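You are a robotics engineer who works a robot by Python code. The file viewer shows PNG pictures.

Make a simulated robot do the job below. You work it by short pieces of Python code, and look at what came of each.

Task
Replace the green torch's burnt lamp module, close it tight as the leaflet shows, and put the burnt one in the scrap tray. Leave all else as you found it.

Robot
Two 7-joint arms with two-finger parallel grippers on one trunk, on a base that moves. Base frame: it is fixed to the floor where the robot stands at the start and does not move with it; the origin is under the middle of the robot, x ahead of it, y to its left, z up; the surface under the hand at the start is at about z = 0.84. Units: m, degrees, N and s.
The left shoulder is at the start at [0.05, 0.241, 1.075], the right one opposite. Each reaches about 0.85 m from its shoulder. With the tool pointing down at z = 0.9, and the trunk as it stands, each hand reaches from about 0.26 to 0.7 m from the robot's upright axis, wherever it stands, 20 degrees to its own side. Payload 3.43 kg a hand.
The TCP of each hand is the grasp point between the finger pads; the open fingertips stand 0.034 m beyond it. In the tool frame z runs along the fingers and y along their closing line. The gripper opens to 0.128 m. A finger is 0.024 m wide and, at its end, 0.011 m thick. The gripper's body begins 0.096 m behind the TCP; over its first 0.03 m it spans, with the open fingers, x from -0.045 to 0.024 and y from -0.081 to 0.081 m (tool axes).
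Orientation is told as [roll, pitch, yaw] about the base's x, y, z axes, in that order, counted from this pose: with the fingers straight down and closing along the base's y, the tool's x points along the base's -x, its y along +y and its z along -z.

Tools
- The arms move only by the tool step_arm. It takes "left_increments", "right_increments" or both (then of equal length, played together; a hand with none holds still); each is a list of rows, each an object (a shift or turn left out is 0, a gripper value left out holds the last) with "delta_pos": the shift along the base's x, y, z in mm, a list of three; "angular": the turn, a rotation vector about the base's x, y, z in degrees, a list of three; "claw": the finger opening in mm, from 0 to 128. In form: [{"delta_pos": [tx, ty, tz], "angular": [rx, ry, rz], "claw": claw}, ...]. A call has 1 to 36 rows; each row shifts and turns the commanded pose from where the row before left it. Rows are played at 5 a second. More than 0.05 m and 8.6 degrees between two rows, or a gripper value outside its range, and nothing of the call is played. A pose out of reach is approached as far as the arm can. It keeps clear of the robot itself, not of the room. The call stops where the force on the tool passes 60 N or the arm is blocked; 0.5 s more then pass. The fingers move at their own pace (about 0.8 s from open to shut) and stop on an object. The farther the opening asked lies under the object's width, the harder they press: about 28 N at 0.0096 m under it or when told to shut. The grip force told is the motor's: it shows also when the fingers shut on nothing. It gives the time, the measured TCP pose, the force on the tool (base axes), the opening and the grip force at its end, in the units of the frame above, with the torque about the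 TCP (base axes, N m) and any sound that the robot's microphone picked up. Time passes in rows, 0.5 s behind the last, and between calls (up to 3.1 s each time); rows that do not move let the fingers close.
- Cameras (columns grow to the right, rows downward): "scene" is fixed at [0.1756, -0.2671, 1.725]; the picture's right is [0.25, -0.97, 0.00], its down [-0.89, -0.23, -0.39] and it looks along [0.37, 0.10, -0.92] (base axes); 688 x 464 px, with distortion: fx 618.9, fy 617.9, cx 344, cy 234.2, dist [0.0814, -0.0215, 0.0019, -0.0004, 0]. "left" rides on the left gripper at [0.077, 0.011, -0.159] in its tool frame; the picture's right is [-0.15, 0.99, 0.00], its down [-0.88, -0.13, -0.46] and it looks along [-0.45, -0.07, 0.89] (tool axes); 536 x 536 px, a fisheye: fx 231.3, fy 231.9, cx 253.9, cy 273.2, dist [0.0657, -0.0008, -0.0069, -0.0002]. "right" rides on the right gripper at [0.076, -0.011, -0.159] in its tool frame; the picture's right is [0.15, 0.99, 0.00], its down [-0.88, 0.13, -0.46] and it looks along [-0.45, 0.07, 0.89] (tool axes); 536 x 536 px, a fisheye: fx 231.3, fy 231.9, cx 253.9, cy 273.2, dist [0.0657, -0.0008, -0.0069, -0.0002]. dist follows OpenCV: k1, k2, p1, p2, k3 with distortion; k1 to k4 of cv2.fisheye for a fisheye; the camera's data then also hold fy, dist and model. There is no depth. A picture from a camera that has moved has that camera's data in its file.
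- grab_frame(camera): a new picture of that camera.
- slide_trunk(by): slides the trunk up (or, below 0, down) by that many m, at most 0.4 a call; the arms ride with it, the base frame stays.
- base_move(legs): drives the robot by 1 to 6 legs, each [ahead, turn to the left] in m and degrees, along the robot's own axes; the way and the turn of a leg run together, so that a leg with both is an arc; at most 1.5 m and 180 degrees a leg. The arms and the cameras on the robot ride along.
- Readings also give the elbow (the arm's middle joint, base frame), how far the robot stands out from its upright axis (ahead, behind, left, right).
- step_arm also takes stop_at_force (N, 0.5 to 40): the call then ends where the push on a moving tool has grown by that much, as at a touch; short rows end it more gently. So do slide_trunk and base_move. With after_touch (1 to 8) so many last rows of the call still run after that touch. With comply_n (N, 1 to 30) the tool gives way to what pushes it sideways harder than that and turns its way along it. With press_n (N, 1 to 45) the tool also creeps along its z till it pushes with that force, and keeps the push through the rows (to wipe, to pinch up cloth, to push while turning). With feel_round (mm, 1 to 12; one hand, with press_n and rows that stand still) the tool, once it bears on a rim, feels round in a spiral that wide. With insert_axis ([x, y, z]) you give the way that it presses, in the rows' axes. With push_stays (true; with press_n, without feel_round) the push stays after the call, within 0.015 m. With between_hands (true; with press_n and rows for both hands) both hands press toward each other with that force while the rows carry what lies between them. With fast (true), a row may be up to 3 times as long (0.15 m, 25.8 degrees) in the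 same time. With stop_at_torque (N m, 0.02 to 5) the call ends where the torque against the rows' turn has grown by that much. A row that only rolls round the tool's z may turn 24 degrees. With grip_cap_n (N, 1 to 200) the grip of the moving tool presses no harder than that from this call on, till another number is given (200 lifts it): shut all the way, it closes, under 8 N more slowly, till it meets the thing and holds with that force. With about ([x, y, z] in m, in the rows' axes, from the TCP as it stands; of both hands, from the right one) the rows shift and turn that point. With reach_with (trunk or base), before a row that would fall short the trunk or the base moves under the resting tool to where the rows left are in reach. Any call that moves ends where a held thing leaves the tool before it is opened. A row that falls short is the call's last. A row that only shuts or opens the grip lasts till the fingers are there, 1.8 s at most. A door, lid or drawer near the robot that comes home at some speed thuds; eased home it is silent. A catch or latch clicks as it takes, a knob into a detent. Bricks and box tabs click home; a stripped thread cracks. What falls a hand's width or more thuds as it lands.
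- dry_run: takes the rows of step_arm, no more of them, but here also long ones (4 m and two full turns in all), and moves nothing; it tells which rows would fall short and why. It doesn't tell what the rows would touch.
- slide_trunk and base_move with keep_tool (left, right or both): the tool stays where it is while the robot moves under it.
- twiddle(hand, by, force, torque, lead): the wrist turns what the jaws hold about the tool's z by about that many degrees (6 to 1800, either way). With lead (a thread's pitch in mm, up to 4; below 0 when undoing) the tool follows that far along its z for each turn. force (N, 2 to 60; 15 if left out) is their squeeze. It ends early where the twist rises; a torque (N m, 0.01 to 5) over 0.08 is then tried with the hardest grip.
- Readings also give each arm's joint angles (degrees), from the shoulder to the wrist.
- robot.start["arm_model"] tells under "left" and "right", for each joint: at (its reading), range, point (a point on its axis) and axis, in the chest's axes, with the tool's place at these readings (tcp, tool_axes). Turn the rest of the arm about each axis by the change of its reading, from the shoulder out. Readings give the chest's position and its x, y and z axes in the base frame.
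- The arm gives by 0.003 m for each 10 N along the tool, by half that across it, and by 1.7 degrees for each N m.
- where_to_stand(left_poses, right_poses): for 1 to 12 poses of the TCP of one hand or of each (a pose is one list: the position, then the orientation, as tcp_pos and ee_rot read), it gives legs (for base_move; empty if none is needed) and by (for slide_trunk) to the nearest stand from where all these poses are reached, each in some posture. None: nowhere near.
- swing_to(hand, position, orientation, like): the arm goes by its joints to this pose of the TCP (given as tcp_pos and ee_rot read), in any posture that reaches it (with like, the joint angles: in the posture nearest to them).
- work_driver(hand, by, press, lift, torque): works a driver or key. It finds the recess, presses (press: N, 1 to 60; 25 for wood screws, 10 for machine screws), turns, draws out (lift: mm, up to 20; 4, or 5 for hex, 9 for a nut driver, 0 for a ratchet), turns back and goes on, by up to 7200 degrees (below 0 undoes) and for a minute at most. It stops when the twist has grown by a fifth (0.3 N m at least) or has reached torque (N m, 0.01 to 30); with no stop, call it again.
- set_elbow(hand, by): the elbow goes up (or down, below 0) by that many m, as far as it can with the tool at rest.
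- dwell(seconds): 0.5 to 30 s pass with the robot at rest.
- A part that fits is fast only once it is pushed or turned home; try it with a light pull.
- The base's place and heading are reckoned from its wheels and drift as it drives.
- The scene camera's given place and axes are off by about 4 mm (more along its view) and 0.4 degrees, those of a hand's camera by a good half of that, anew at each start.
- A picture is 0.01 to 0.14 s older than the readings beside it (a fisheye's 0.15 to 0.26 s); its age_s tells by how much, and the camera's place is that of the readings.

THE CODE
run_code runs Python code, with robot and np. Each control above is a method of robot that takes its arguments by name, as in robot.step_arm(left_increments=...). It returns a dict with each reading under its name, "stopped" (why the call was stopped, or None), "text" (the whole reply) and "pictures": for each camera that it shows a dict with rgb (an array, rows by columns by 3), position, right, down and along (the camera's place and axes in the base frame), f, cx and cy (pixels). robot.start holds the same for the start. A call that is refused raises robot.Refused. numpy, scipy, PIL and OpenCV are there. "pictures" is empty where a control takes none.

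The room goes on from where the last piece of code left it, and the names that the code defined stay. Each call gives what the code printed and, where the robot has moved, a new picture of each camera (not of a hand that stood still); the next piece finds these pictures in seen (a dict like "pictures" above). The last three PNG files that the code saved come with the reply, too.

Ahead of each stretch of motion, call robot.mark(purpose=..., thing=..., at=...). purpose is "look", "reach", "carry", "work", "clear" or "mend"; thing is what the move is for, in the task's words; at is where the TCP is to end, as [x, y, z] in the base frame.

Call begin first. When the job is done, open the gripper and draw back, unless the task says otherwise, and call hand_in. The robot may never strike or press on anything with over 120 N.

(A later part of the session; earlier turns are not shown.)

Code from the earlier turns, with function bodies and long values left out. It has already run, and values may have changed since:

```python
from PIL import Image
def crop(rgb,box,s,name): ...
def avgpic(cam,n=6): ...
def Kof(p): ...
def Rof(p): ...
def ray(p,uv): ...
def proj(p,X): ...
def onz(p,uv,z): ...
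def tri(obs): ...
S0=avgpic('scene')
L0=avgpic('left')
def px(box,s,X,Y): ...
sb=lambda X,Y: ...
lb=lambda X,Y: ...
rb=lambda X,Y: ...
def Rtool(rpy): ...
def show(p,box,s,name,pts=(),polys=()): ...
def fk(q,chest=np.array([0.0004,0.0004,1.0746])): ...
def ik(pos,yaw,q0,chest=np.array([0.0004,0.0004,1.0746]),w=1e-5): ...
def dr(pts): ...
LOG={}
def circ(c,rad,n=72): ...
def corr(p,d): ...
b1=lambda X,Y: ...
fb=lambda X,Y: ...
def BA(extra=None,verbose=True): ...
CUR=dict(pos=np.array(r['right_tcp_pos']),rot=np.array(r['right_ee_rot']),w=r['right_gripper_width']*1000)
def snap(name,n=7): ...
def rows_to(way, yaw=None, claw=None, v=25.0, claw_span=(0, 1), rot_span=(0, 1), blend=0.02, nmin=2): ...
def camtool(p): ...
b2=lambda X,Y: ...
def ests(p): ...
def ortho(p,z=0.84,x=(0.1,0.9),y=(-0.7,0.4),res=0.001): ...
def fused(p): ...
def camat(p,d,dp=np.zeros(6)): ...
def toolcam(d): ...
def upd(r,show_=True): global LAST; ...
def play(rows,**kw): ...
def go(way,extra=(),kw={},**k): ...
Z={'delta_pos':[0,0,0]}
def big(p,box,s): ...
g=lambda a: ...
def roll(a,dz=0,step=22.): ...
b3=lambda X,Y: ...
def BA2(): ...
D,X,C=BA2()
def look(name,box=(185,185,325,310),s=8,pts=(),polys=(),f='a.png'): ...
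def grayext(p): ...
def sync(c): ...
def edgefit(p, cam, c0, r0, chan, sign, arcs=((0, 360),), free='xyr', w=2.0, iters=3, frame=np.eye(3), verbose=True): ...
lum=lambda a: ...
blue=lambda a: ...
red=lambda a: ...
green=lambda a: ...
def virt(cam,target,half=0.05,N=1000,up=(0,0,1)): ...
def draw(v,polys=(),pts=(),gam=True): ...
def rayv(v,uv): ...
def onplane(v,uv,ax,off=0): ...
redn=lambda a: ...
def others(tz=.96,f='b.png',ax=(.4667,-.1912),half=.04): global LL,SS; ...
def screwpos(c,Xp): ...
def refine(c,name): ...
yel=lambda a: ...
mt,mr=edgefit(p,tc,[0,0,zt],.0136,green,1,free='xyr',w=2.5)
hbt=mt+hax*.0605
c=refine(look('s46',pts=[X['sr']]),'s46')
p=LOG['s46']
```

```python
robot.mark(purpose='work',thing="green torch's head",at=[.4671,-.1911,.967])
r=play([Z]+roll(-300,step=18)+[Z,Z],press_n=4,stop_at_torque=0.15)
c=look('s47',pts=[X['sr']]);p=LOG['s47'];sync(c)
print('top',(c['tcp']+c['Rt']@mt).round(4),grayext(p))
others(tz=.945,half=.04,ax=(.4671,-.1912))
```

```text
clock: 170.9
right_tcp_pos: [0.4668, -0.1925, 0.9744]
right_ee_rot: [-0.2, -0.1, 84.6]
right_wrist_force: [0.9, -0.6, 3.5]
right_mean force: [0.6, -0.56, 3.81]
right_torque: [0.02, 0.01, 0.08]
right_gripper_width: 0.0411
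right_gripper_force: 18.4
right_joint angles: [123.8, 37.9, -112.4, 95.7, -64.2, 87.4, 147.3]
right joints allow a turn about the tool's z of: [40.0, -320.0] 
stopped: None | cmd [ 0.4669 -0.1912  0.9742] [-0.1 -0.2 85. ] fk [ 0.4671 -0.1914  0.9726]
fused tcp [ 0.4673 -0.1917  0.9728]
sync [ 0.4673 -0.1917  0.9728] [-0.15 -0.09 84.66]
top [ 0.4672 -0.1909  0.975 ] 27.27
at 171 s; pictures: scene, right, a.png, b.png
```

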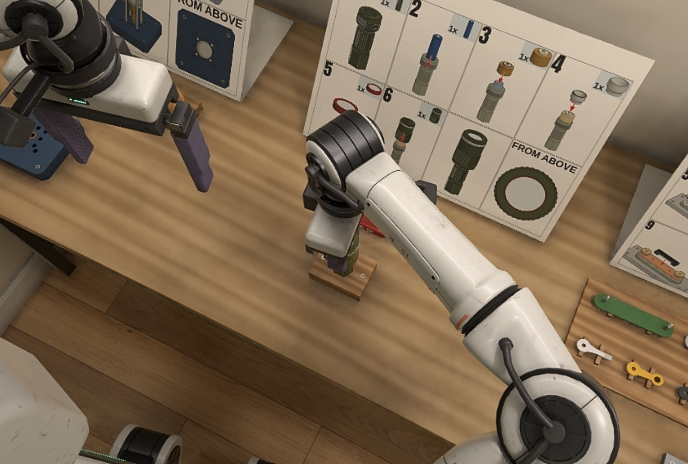

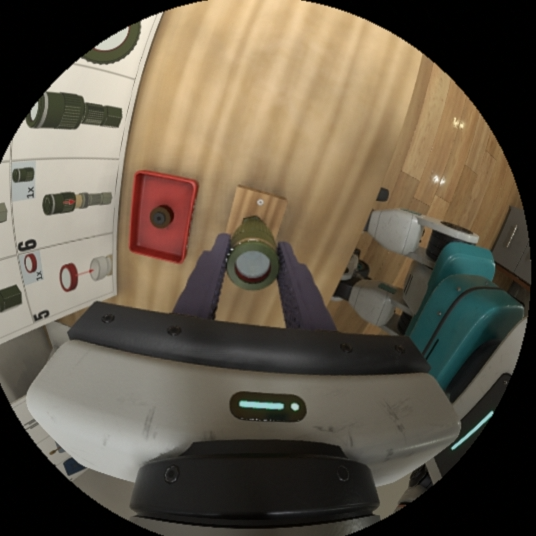

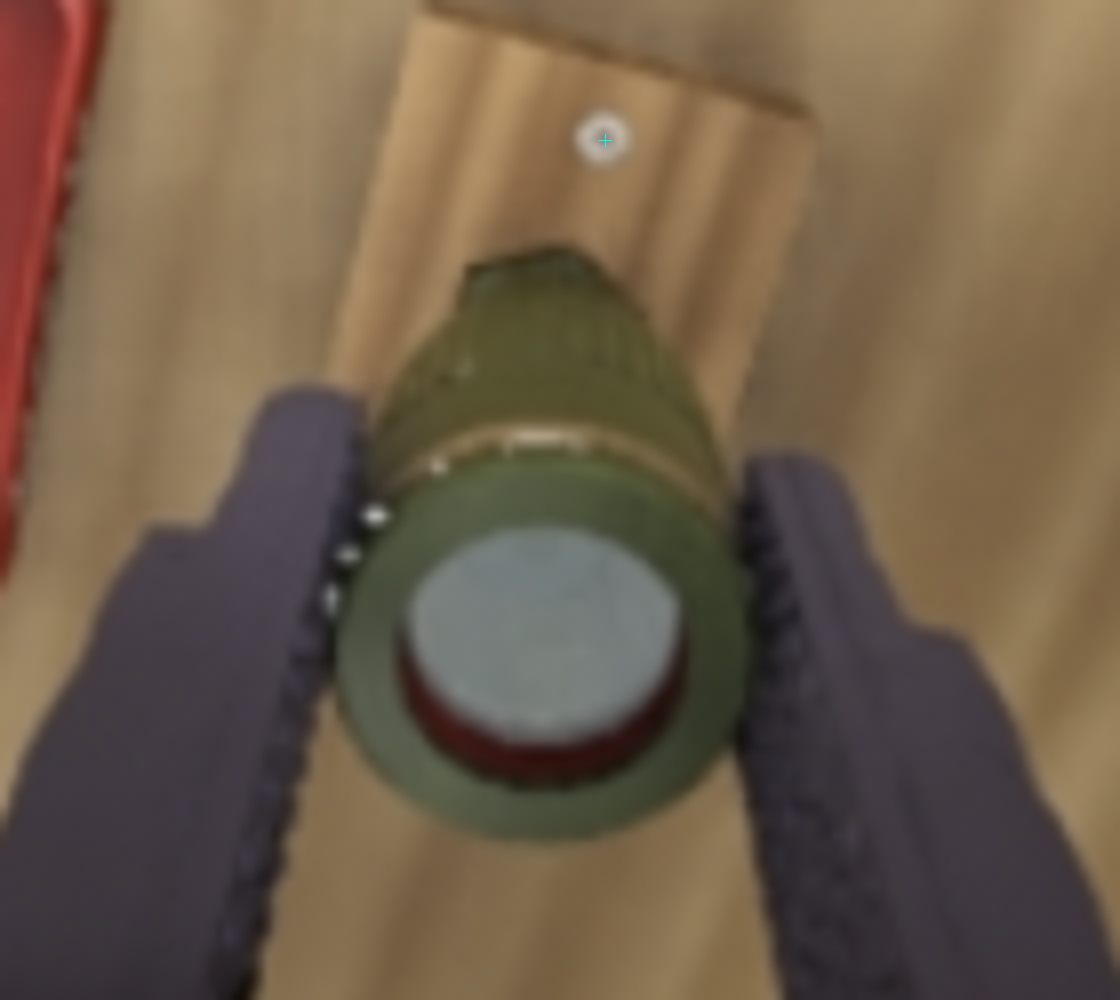

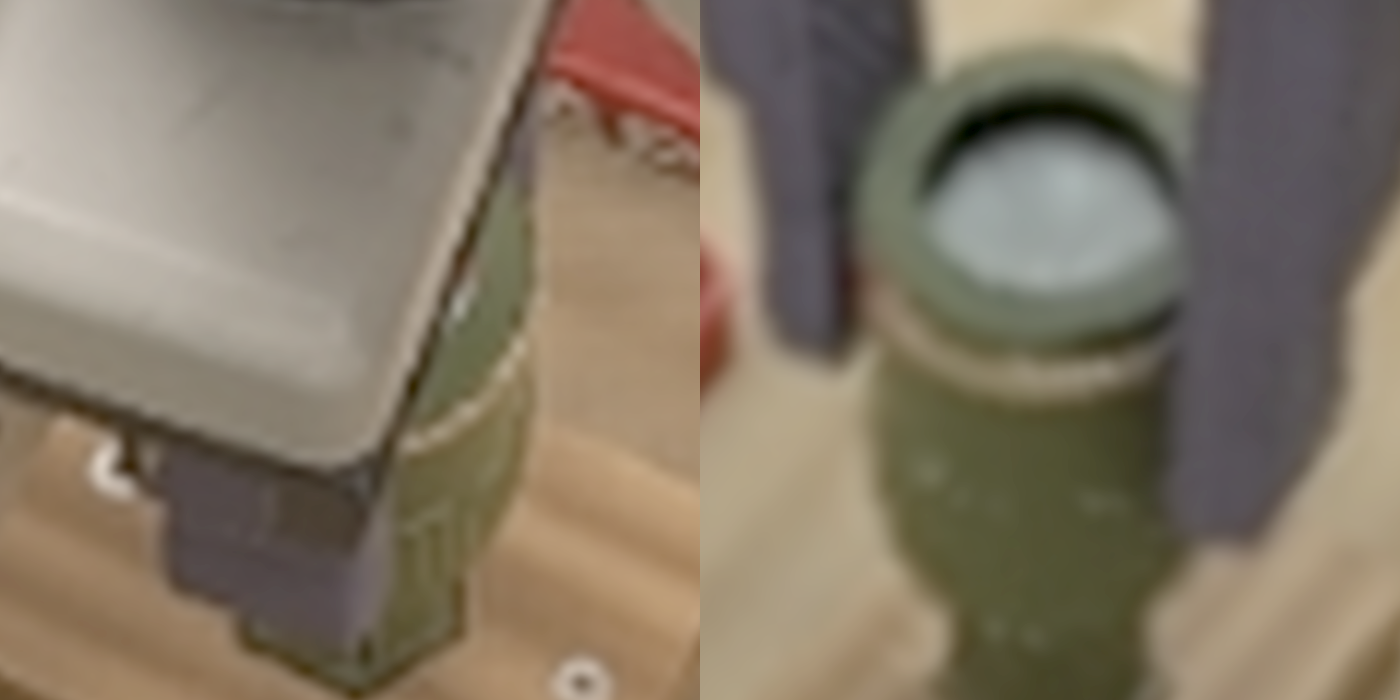

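```python
for k in range(3):
    play([{'claw':50}]+roll(300)+[{'claw':0}],grip_cap_n=20)
    r=play(roll(-300,-1.4,step=20)+[Z,Z],stop_at_torque=0.15)
    c=look('t%d'%k,pts=[X['sr']]);sync(c);print('gray',grayext(LOG['t%d'%k]))
    if r['stopped'] or np.abs(CUR['pos'][:2]-[.4671,-.1912]).max()>.002: break
others(tz=.945,half=.04,ax=(.4671,-.1912))
```

```text
clock: 176.3
right_tcp_pos: [0.4676, -0.191, 0.9706]
right_ee_rot: [0.1, 0.0, 24.7]
right_wrist_force: [-1.3, -0.3, -0.5]
right_torque: [-0.03, 0.03, -0.02]
right_gripper_width: 0.0411
right_gripper_force: 16.0
right_joint angles: [104.1, 40.2, -85.7, 95.3, -77.7, 102.3, -147.9]
right joints allow a turn about the tool's z of: [340.0, -20.0] 
stopped: None | cmd [ 0.4673 -0.1917  0.9728] [-0.1 -0.1 24.7] fk [ 0.4682 -0.1918  0.9712]
clock: 180.0
right_tcp_pos: [0.4673, -0.1919, 0.9701]
right_ee_rot: [-0.4, 0.0, 84.8]
right_wrist_force: [0.6, 0.6, 2.5]
right_mean force: [0.36, 1.03, 2.71]
right_torque: [-0.02, 0.03, 0.02]
right_gripper_width: 0.0411
right_gripper_force: 16.8
right_joint angles: [122.8, 38.2, -111.4, 96.0, -65.1, 87.5, 147.8]
right joints allow a turn about the tool's z of: [40.0, -320.0] 
stopped: None | cmd [ 0.4673 -0.1917  0.9714] [-0.1 -0.1 84.7] fk [ 0.4675 -0.1906  0.9704]
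fused tcp [ 0.4677 -0.1913  0.97  ]
sync [ 0.4677 -0.1913  0.97  ] [-3.200e-01 -2.000e-02  8.474e+01]
gray 28.04
clock: 185.3
right_tcp_pos: [0.4674, -0.1917, 0.9705]
right_ee_rot: [-0.1, 0.0, 25.1]
right_wrist_force: [0.0, 0.3, 0.4]
right_torque: [-0.01, 0.06, 0.0]
right_gripper_width: 0.0411
right_gripper_force: 16.4
right_joint angles: [104.1, 40.2, -85.9, 95.6, -77.8, 102.0, -148.0]
right joints allow a turn about the tool's z of: [340.0, -20.0] 
stopped: None | cmd [ 0.4677 -0.1913  0.97  ] [-0.3 -0.  24.7] fk [ 0.4679 -0.1909  0.9696]
clock: 189.1
right_tcp_pos: [0.4665, -0.1914, 0.969]
right_ee_rot: [-0.1, -0.2, 84.8]
right_wrist_force: [-0.4, 1.9, -0.2]
right_mean force: [-0.26, 1.41, 0.01]
right_torque: [0.09, 0.05, 0.02]
right_gripper_width: 0.0411
right_gripper_force: 16.7
right_joint angles: [122.3, 38.4, -111.0, 95.8, -65.2, 87.8, 147.6]
right joints allow a turn about the tool's z of: [40.0, -320.0] 
stopped: None | cmd [ 0.4677 -0.1913  0.9686] [-0.3 -0.  84.7] fk [ 0.4677 -0.1914  0.9688]
fused tcp [ 0.4673 -0.1917  0.9688]
sync [ 0.4673 -0.1917  0.9688] [-5.000e-02 -2.100e-01  8.476e+01]
gray 28.68
clock: 194.4
right_tcp_pos: [0.4663, -0.1916, 0.9693]
right_ee_rot: [-0.2, 0.1, 24.8]
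right_wrist_force: [0.8, 0.1, -0.4]
right_torque: [-0.01, 0.02, -0.01]
right_gripper_width: 0.0411
right_gripper_force: 17.0
right_joint angles: [104.2, 40.2, -86.1, 95.6, -77.7, 102.0, -147.7]
right joints allow a turn about the tool's z of: [340.0, -20.0] 
stopped: None | cmd [ 0.4673 -0.1917  0.9688] [-0.1 -0.2 24.8] fk [ 0.4675 -0.1912  0.9695]
clock: 198.1
right_tcp_pos: [0.4668, -0.1926, 0.9661]
right_ee_rot: [-0.2, 0.2, 84.6]
right_wrist_force: [0.6, -0.5, 2.6]
right_mean force: [0.64, -1.02, 2.72]
right_torque: [-0.04, 0.04, 0.0]
right_gripper_width: 0.0411
right_gripper_force: 16.8
right_joint angles: [122.5, 38.1, -111.4, 96.0, -65.4, 87.7, 148.0]
right joints allow a turn about the tool's z of: [40.0, -320.0] 
stopped: None | cmd [ 0.4673 -0.1917  0.9674] [-0.1 -0.2 84.8] fk [ 0.4672 -0.1914  0.9675]
fused tcp [ 0.4674 -0.1917  0.967 ]
sync [ 0.4674 -0.1917  0.967 ] [-0.23  0.24 84.63]
gray 29.42
at 198 s; pictures: scene, right, a.png, b.png
```

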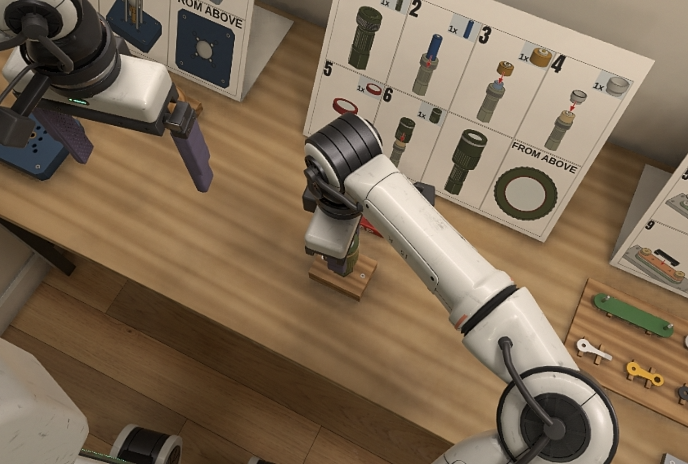

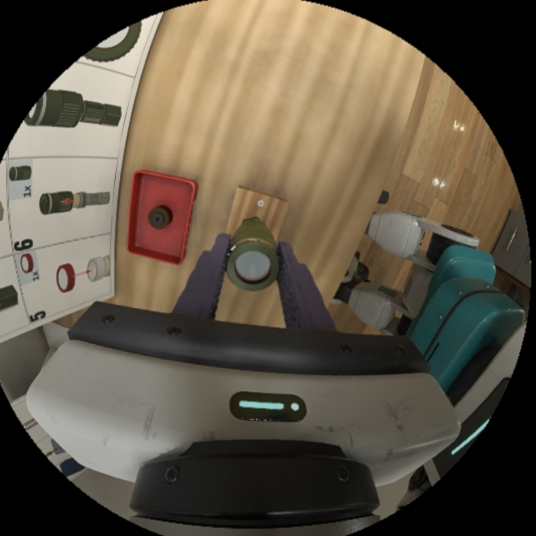

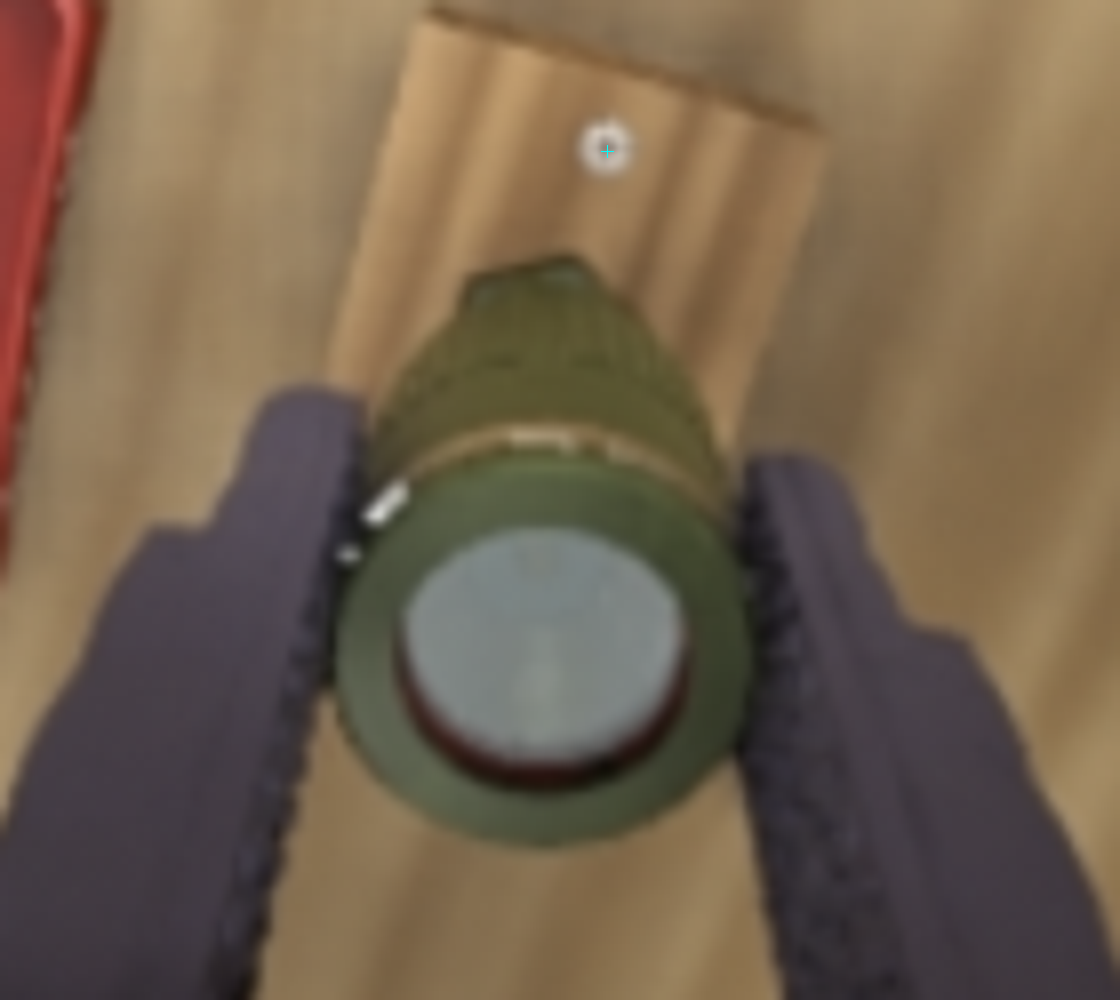

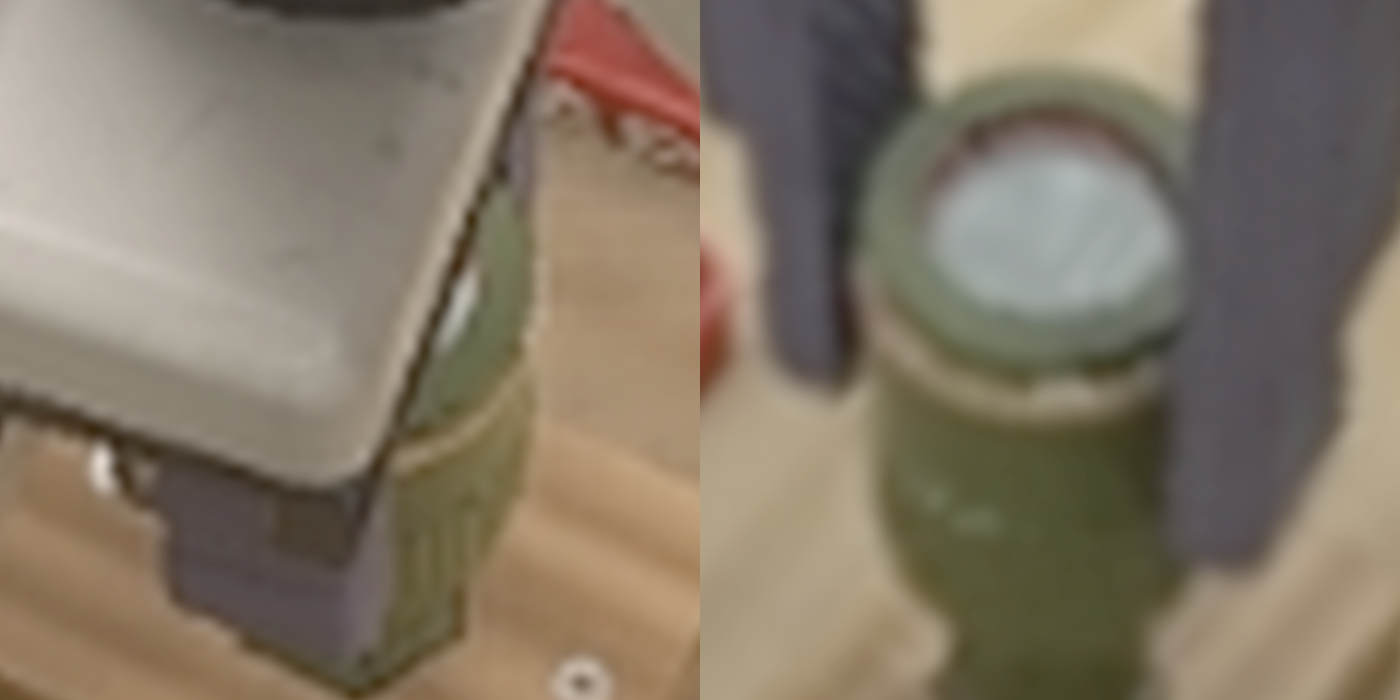

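```python
play([{'claw':50}]+roll(300)+[{'claw':0}],grip_cap_n=12)
rows=[{'angular':[0,0,-a],'delta_pos':[0,0,-a*1.4/300]} for a in [10,20,20,20,20,14]+[7]*28]
r=play(rows,stop_at_torque=0.15)
c=look('t3',pts=[X['sr']]);sync(c);print('gray',grayext(LOG['t3']))
others(tz=.945,half=.04,ax=(.4671,-.1912))
```

```text
clock: 203.1
right_tcp_pos: [0.4672, -0.1923, 0.9658]
right_ee_rot: [-0.1, 0.0, 25.2]
right_wrist_force: [0.2, 0.6, 0.0]
right_torque: [0.02, -0.01, -0.02]
right_gripper_width: 0.0416
right_gripper_force: 11.0
right_joint angles: [104.3, 40.3, -86.4, 95.8, -77.8, 101.6, -148.1]
right joints allow a turn about the tool's z of: [340.0, -20.0] 
stopped: None | cmd [ 0.4674 -0.1917  0.967 ] [-0.2  0.2 24.6] fk [ 0.468  -0.1911  0.9677]
clock: 208.6
right_tcp_pos: [0.4668, -0.1919, 0.9663]
right_ee_rot: [-0.1, 0.1, 154.7]
right_wrist_force: [0.9, 0.4, -0.9]
right_torque: [0.01, -0.01, 0.03]
right_gripper_width: 0.0416
right_gripper_force: 11.0
right_joint angles: [116.2, 39.7, -102.7, 95.9, -69.8, 92.4, 79.6]
right joints allow a turn about the tool's z of: [110.0, -250.0]
stopped in row 26 (right hand): the torque grew by the amount asked; the commanded pose is now the measured one 
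stopped: stopped in row 26 (right hand): the torque grew by the amount asked; the commanded pose is now the measured one | cmd [ 0.4674 -0.1917  0.9656] [-0.2  0.2 84.6] fk [ 0.4667 -0.1912  0.9656]
fused tcp [ 0.4668 -0.1916  0.966 ]
sync [ 0.4668 -0.1916  0.966 ] [-9.0000e-02  6.0000e-02  1.5476e+02]
gray 29.67
at 209 s; pictures: scene, right, a.png, b.png
```

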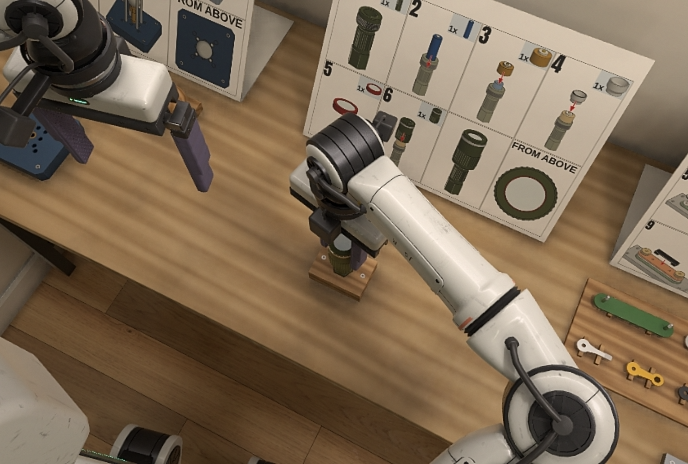

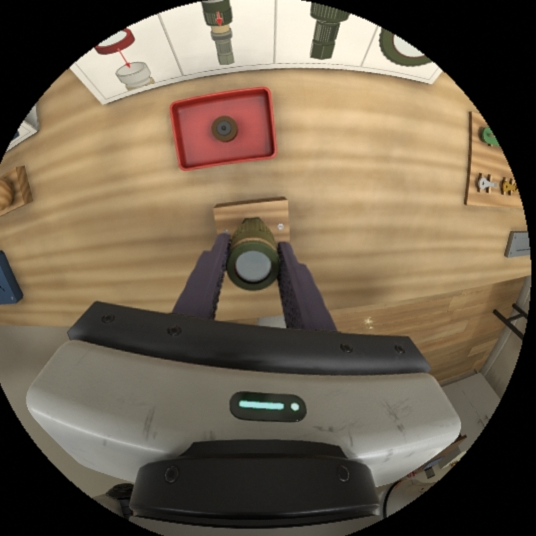

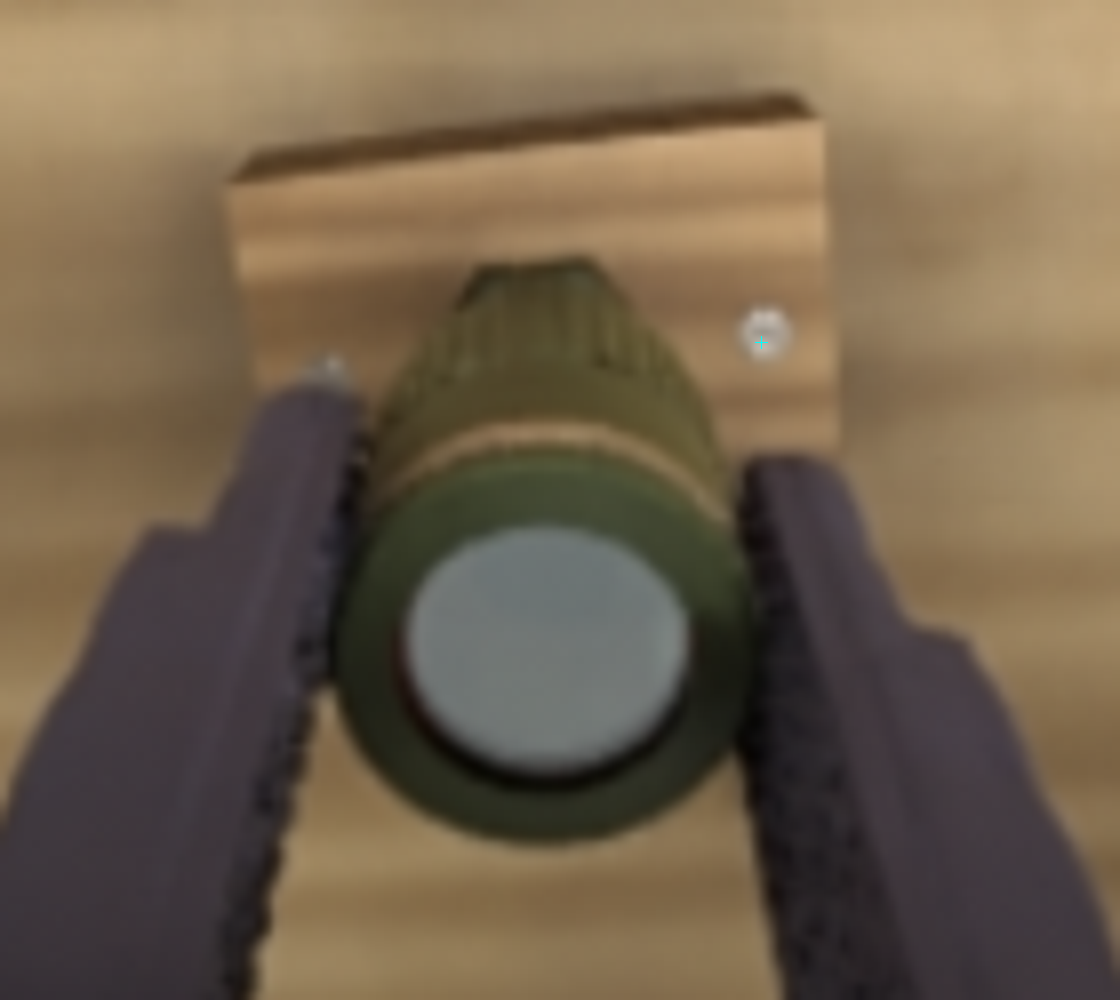

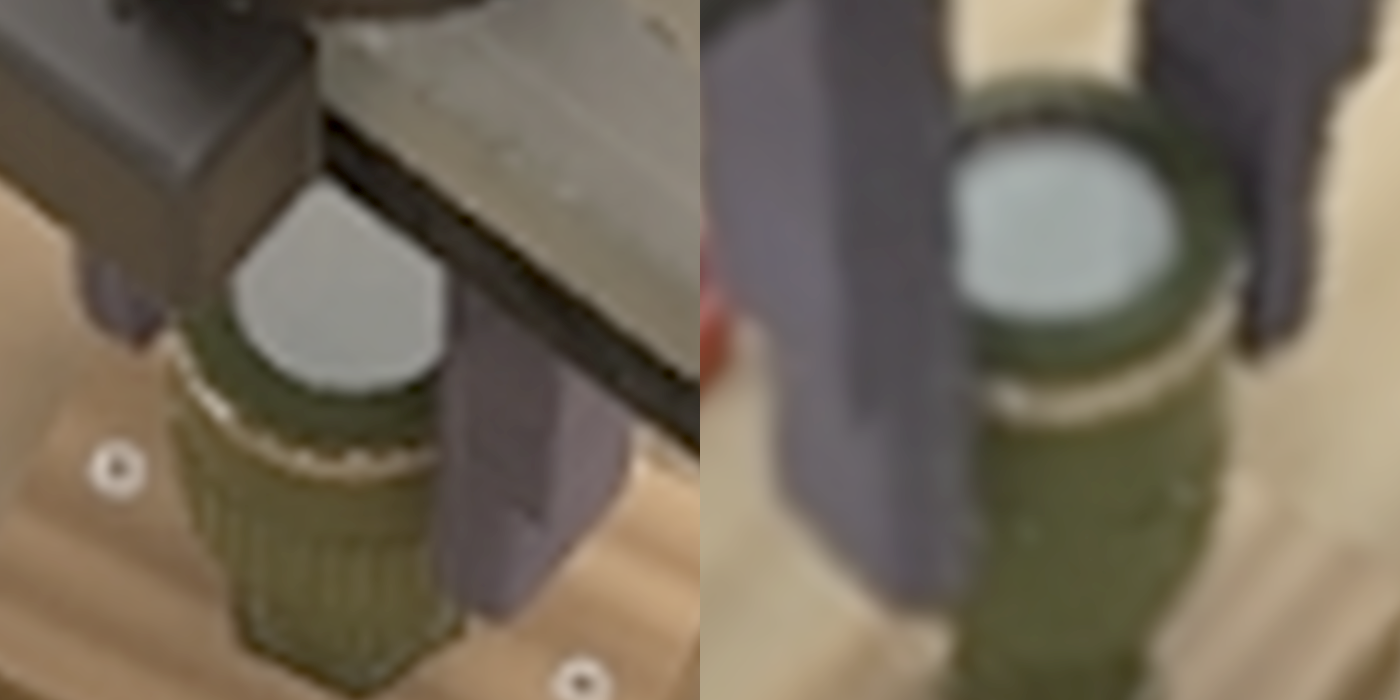

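```python
y0=CUR['rot'][2]
r=play([{'claw':0}]+[{'angular':[0,0,-2]}]*30,stop_at_torque=0.4,grip_cap_n=28)
c=look('t4',pts=[X['sr']]);sync(c);print('turned',y0-CUR['rot'][2],'gray',grayext(LOG['t4']))
Image.fromarray(g(np.hstack([big(LOG[k],(222,208,285,295),11) for k in ('t3','t4')]))).save('a.png')
```

```text
clock: 212.1
right_tcp_pos: [0.4665, -0.1916, 0.9662]
right_ee_rot: [-0.1, -0.1, 138.2]
right_wrist_force: [0.0, 0.7, -0.3]
right_torque: [0.02, 0.01, 0.0]
right_gripper_width: 0.0411
right_gripper_force: 27.0
right_joint angles: [117.0, 39.6, -103.8, 96.1, -69.3, 91.7, 96.1]
right joints allow a turn about the tool's z of: [80.0, -270.0]
stopped in row 12 (right hand): the torque grew by the amount asked; the commanded pose is now the measured one 
stopped: stopped in row 12 (right hand): the torque grew by the amount asked; the commanded pose is now the measured one | cmd [ 0.4668 -0.1916  0.966 ] [-0.1  0.1 94.8] fk [ 0.4662 -0.1909  0.9653]
fused tcp [ 0.4664 -0.1912  0.9657]
sync [ 0.4664 -0.1912  0.9657] [-8.0000e-02  2.0000e-02  1.3823e+02]
turned 16.52355268821529 gray 29.77
at 212 s; pictures: scene, right, a.png
```

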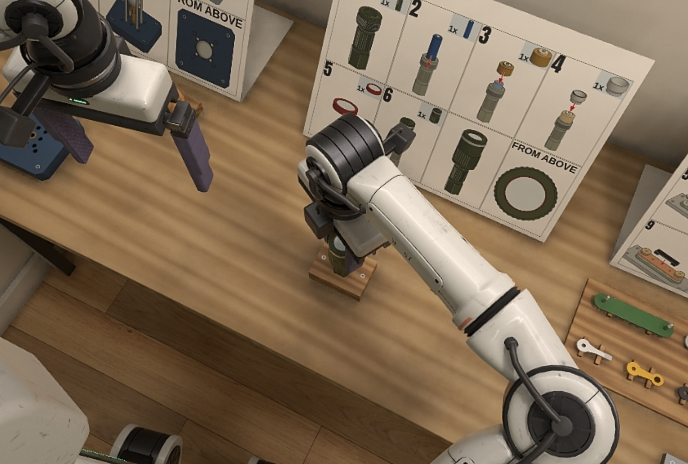

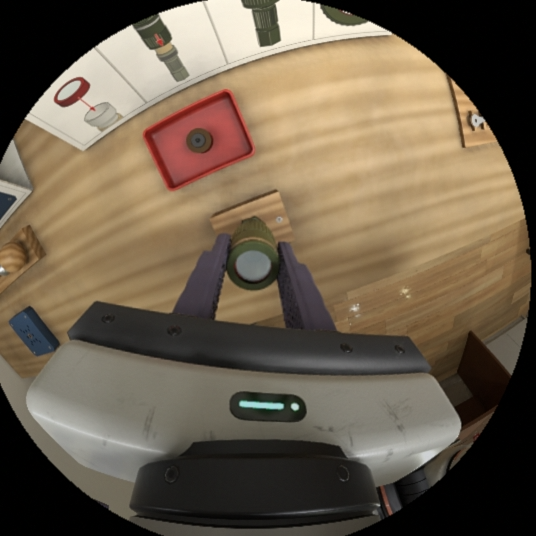

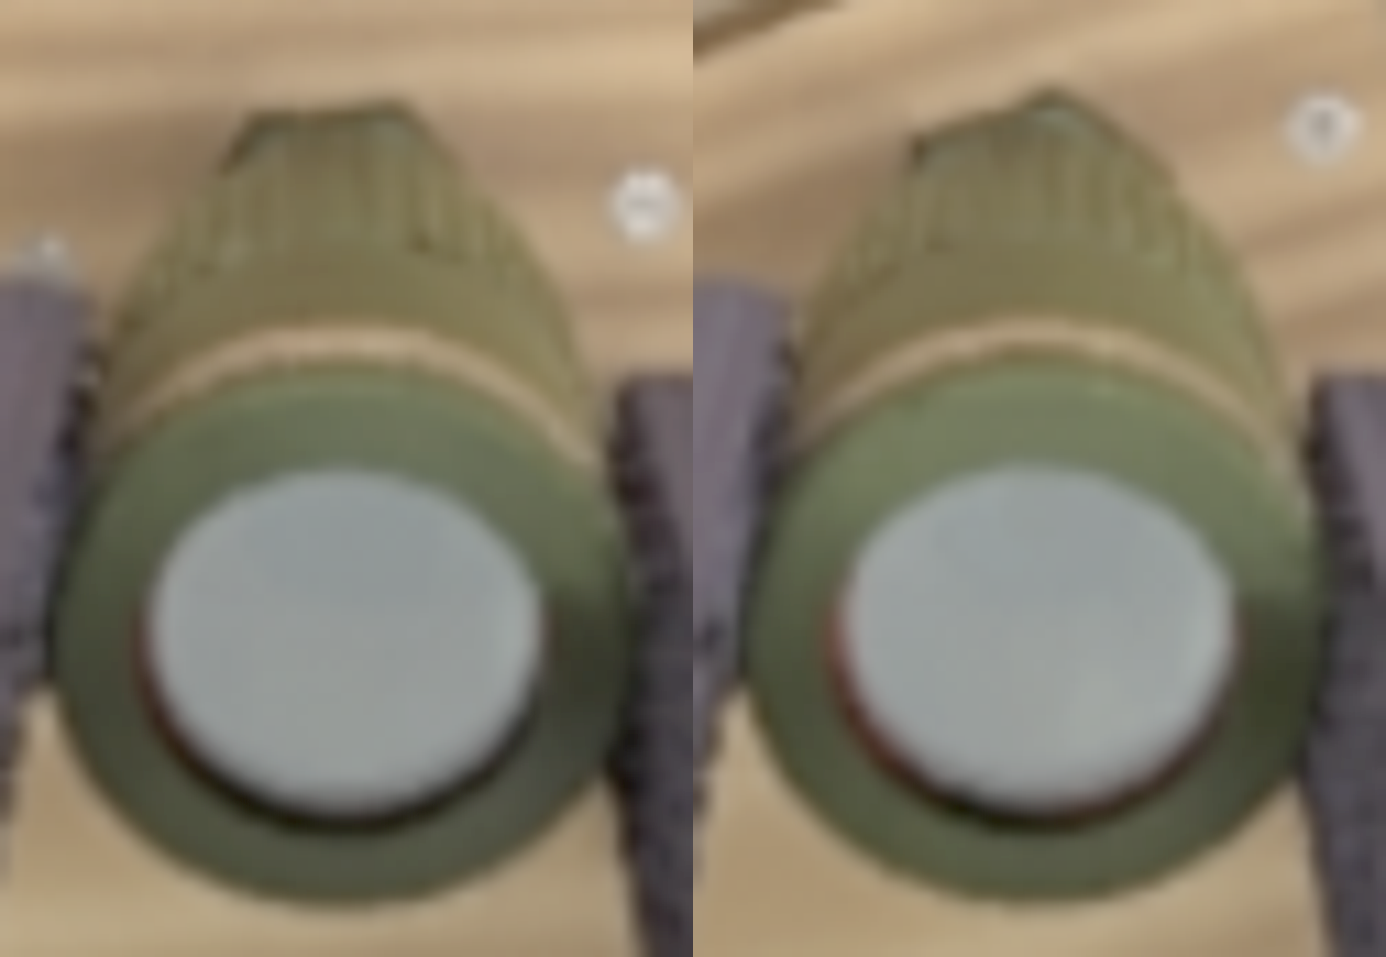

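```python
y0=CUR['rot'][2]
r=play([{'angular':[0,0,-1.5]}]*18,stop_at_torque=0.6)
c=look('t5',pts=[X['sr']]);sync(c);print('turned',y0-CUR['rot'][2],'gray',grayext(LOG['t5']))
Image.fromarray(g(np.hstack([big(LOG[k],(222,208,285,295),11) for k in ('t4','t5')]))).save('a.png')
```

```text
clock: 215.5
right_tcp_pos: [0.467, -0.1907, 0.9659]
right_ee_rot: [-0.1, 0.1, 122.9]
right_wrist_force: [-0.9, -0.5, -0.1]
right_torque: [0.02, 0.02, 0.15]
right_gripper_width: 0.04
right_gripper_force: 24.4
right_joint angles: [117.8, 39.3, -104.9, 96.1, -68.7, 91.2, 111.3]
right joints allow a turn about the tool's z of: [60.0, -280.0]
stopped in row 12 (right hand): the torque grew by the amount asked; the commanded pose is now the measured one 
stopped: stopped in row 12 (right hand): the torque grew by the amount asked; the commanded pose is now the measured one | cmd [ 0.4664 -0.1912  0.9657] [-1.000e-01  0.000e+00  1.112e+02] fk [ 0.4657 -0.1904  0.9653]
fused tcp [ 0.4663 -0.1906  0.9656]
sync [ 0.4663 -0.1906  0.9656] [-3.0000e-02  1.0000e-01  1.2289e+02]
turned 15.344432387409228 gray 29.16
at 215 s; pictures: scene, right, a.png
```

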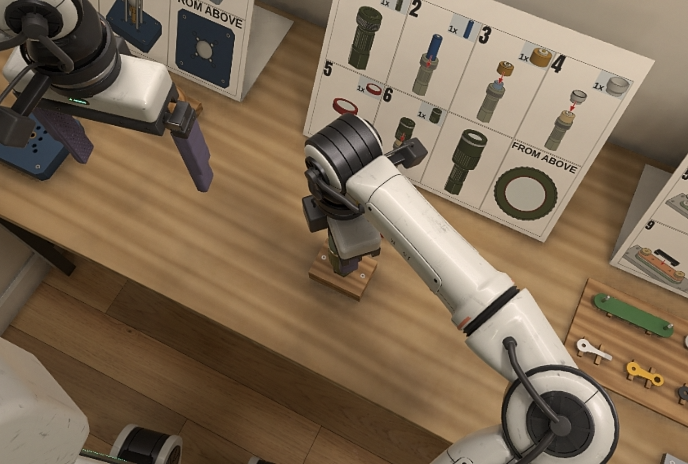

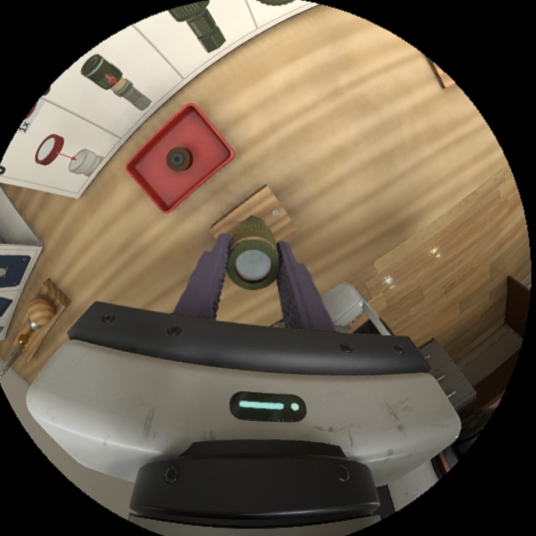

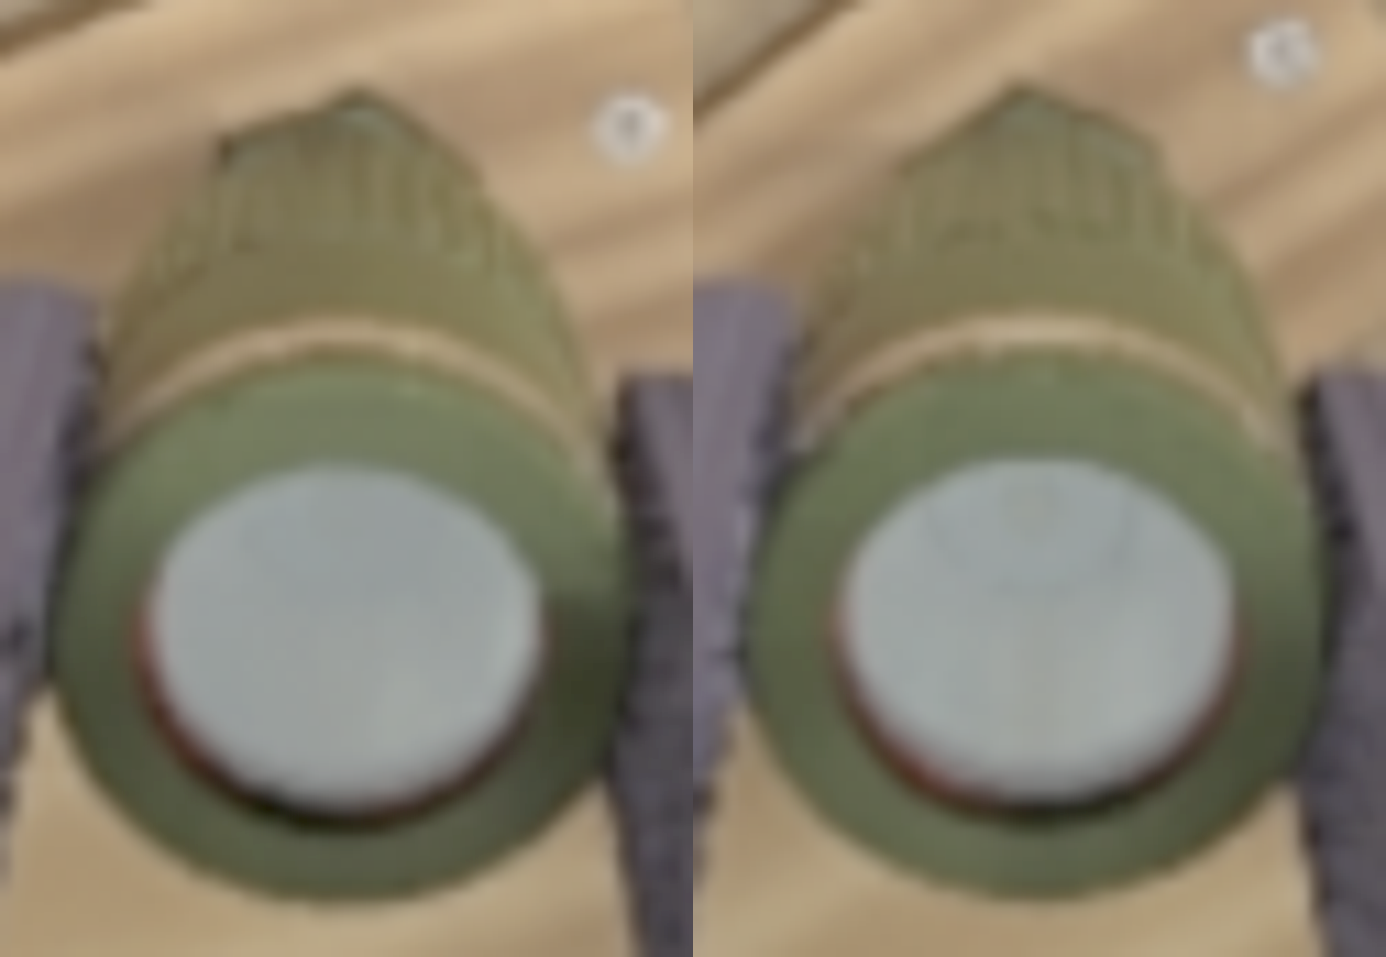

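```python
robot.mark(purpose='clear',thing="green torch",at=[.42,-.32,1.09])
q=CUR['pos'].copy()
rows=[{'claw':62}]+rows_to([(q[0],q[1],1.065),(.42,-.32,1.09)],v=22,blend=.045)+[Z]
print(robot.dry_run(right_increments=rows)['text'])
play(rows)
c=look('end')
others(tz=.945,half=.04,ax=(.4671,-.1912))
Image.fromarray(g(np.hstack([big(S0,(305,165,415,305),7),big(SS,(305,165,415,305),7)]))).save('a.png')
Image.fromarray(g(np.hstack([big(L0,(110,210,195,305),9),big(LL,(110,210,195,305),9)]))).save('b.png')
for s_,l_ in ((corr(S0,D['scene']),corr(L0,D['left'])),(SS,LL)):
    gr=lambda a:a[...,0]-a[...,1]
    a=edgefit(s_,s_,[.467,-.1912,.969],.0203,red,1,arcs=((-70,95),),free='xy',w=1.5)[0];b=edgefit(l_,l_,[.467,-.1912,.969],.0203,red,1,arcs=((-150,20),),free='xy',w=1.5)[0]
    print(tri([(s_,proj(s_,a)),(l_,proj(l_,b))]))
Image.fromarray(np.hstack([np.clip(np.abs(SS['rgb'].astype(int)-S0['rgb'])*3,0,255).astype(np.uint8),np.clip(np.abs(LL['rgb'].astype(int)-L0['rgb'])*3,0,255).astype(np.uint8)[:464]])).save('c.png')
```

```text
every row is in reach
clock: 218.5
right_tcp_pos: [0.4198, -0.3207, 1.0896]
right_ee_rot: [-0.2, 0.0, 122.9]
right_wrist_force: [0.2, 0.6, -0.3]
right_torque: [0.01, -0.02, -0.01]
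right_gripper_width: 0.0621
right_gripper_force: 0.2
right_joint angles: [138.1, 53.7, -109.7, 91.7, -61.6, 108.9, 95.1]
right joints allow a turn about the tool's z of: [80.0, -270.0] 
stopped: None | cmd [ 0.42 -0.32  1.09] [-0.000e+00  1.000e-01  1.229e+02] fk [ 0.42   -0.3208  1.089 ]
fused tcp [ 0.4203 -0.3209  1.0893]
fit [ 0.4677 -0.1913  0.969 ] 0.0203 rms px 0.2
fit [ 0.4679 -0.1925  0.969 ] 0.0203 rms px 0.12
(array([ 0.46729336, -0.19146992,  0.97040277]), [array([ 0. , -0.1]), array([-0. , -0.1])])
fit [ 0.4675 -0.1913  0.969 ] 0.0203 rms px 0.17
fit [ 0.4679 -0.1923  0.969 ] 0.0203 rms px 0.08
(array([ 0.46732629, -0.1914426 ,  0.97015671]), [array([ 0.1, -0.2]), array([-0. , -0.1])])
at 219 s; pictures: scene, right, a.png, b.png, c.png
```

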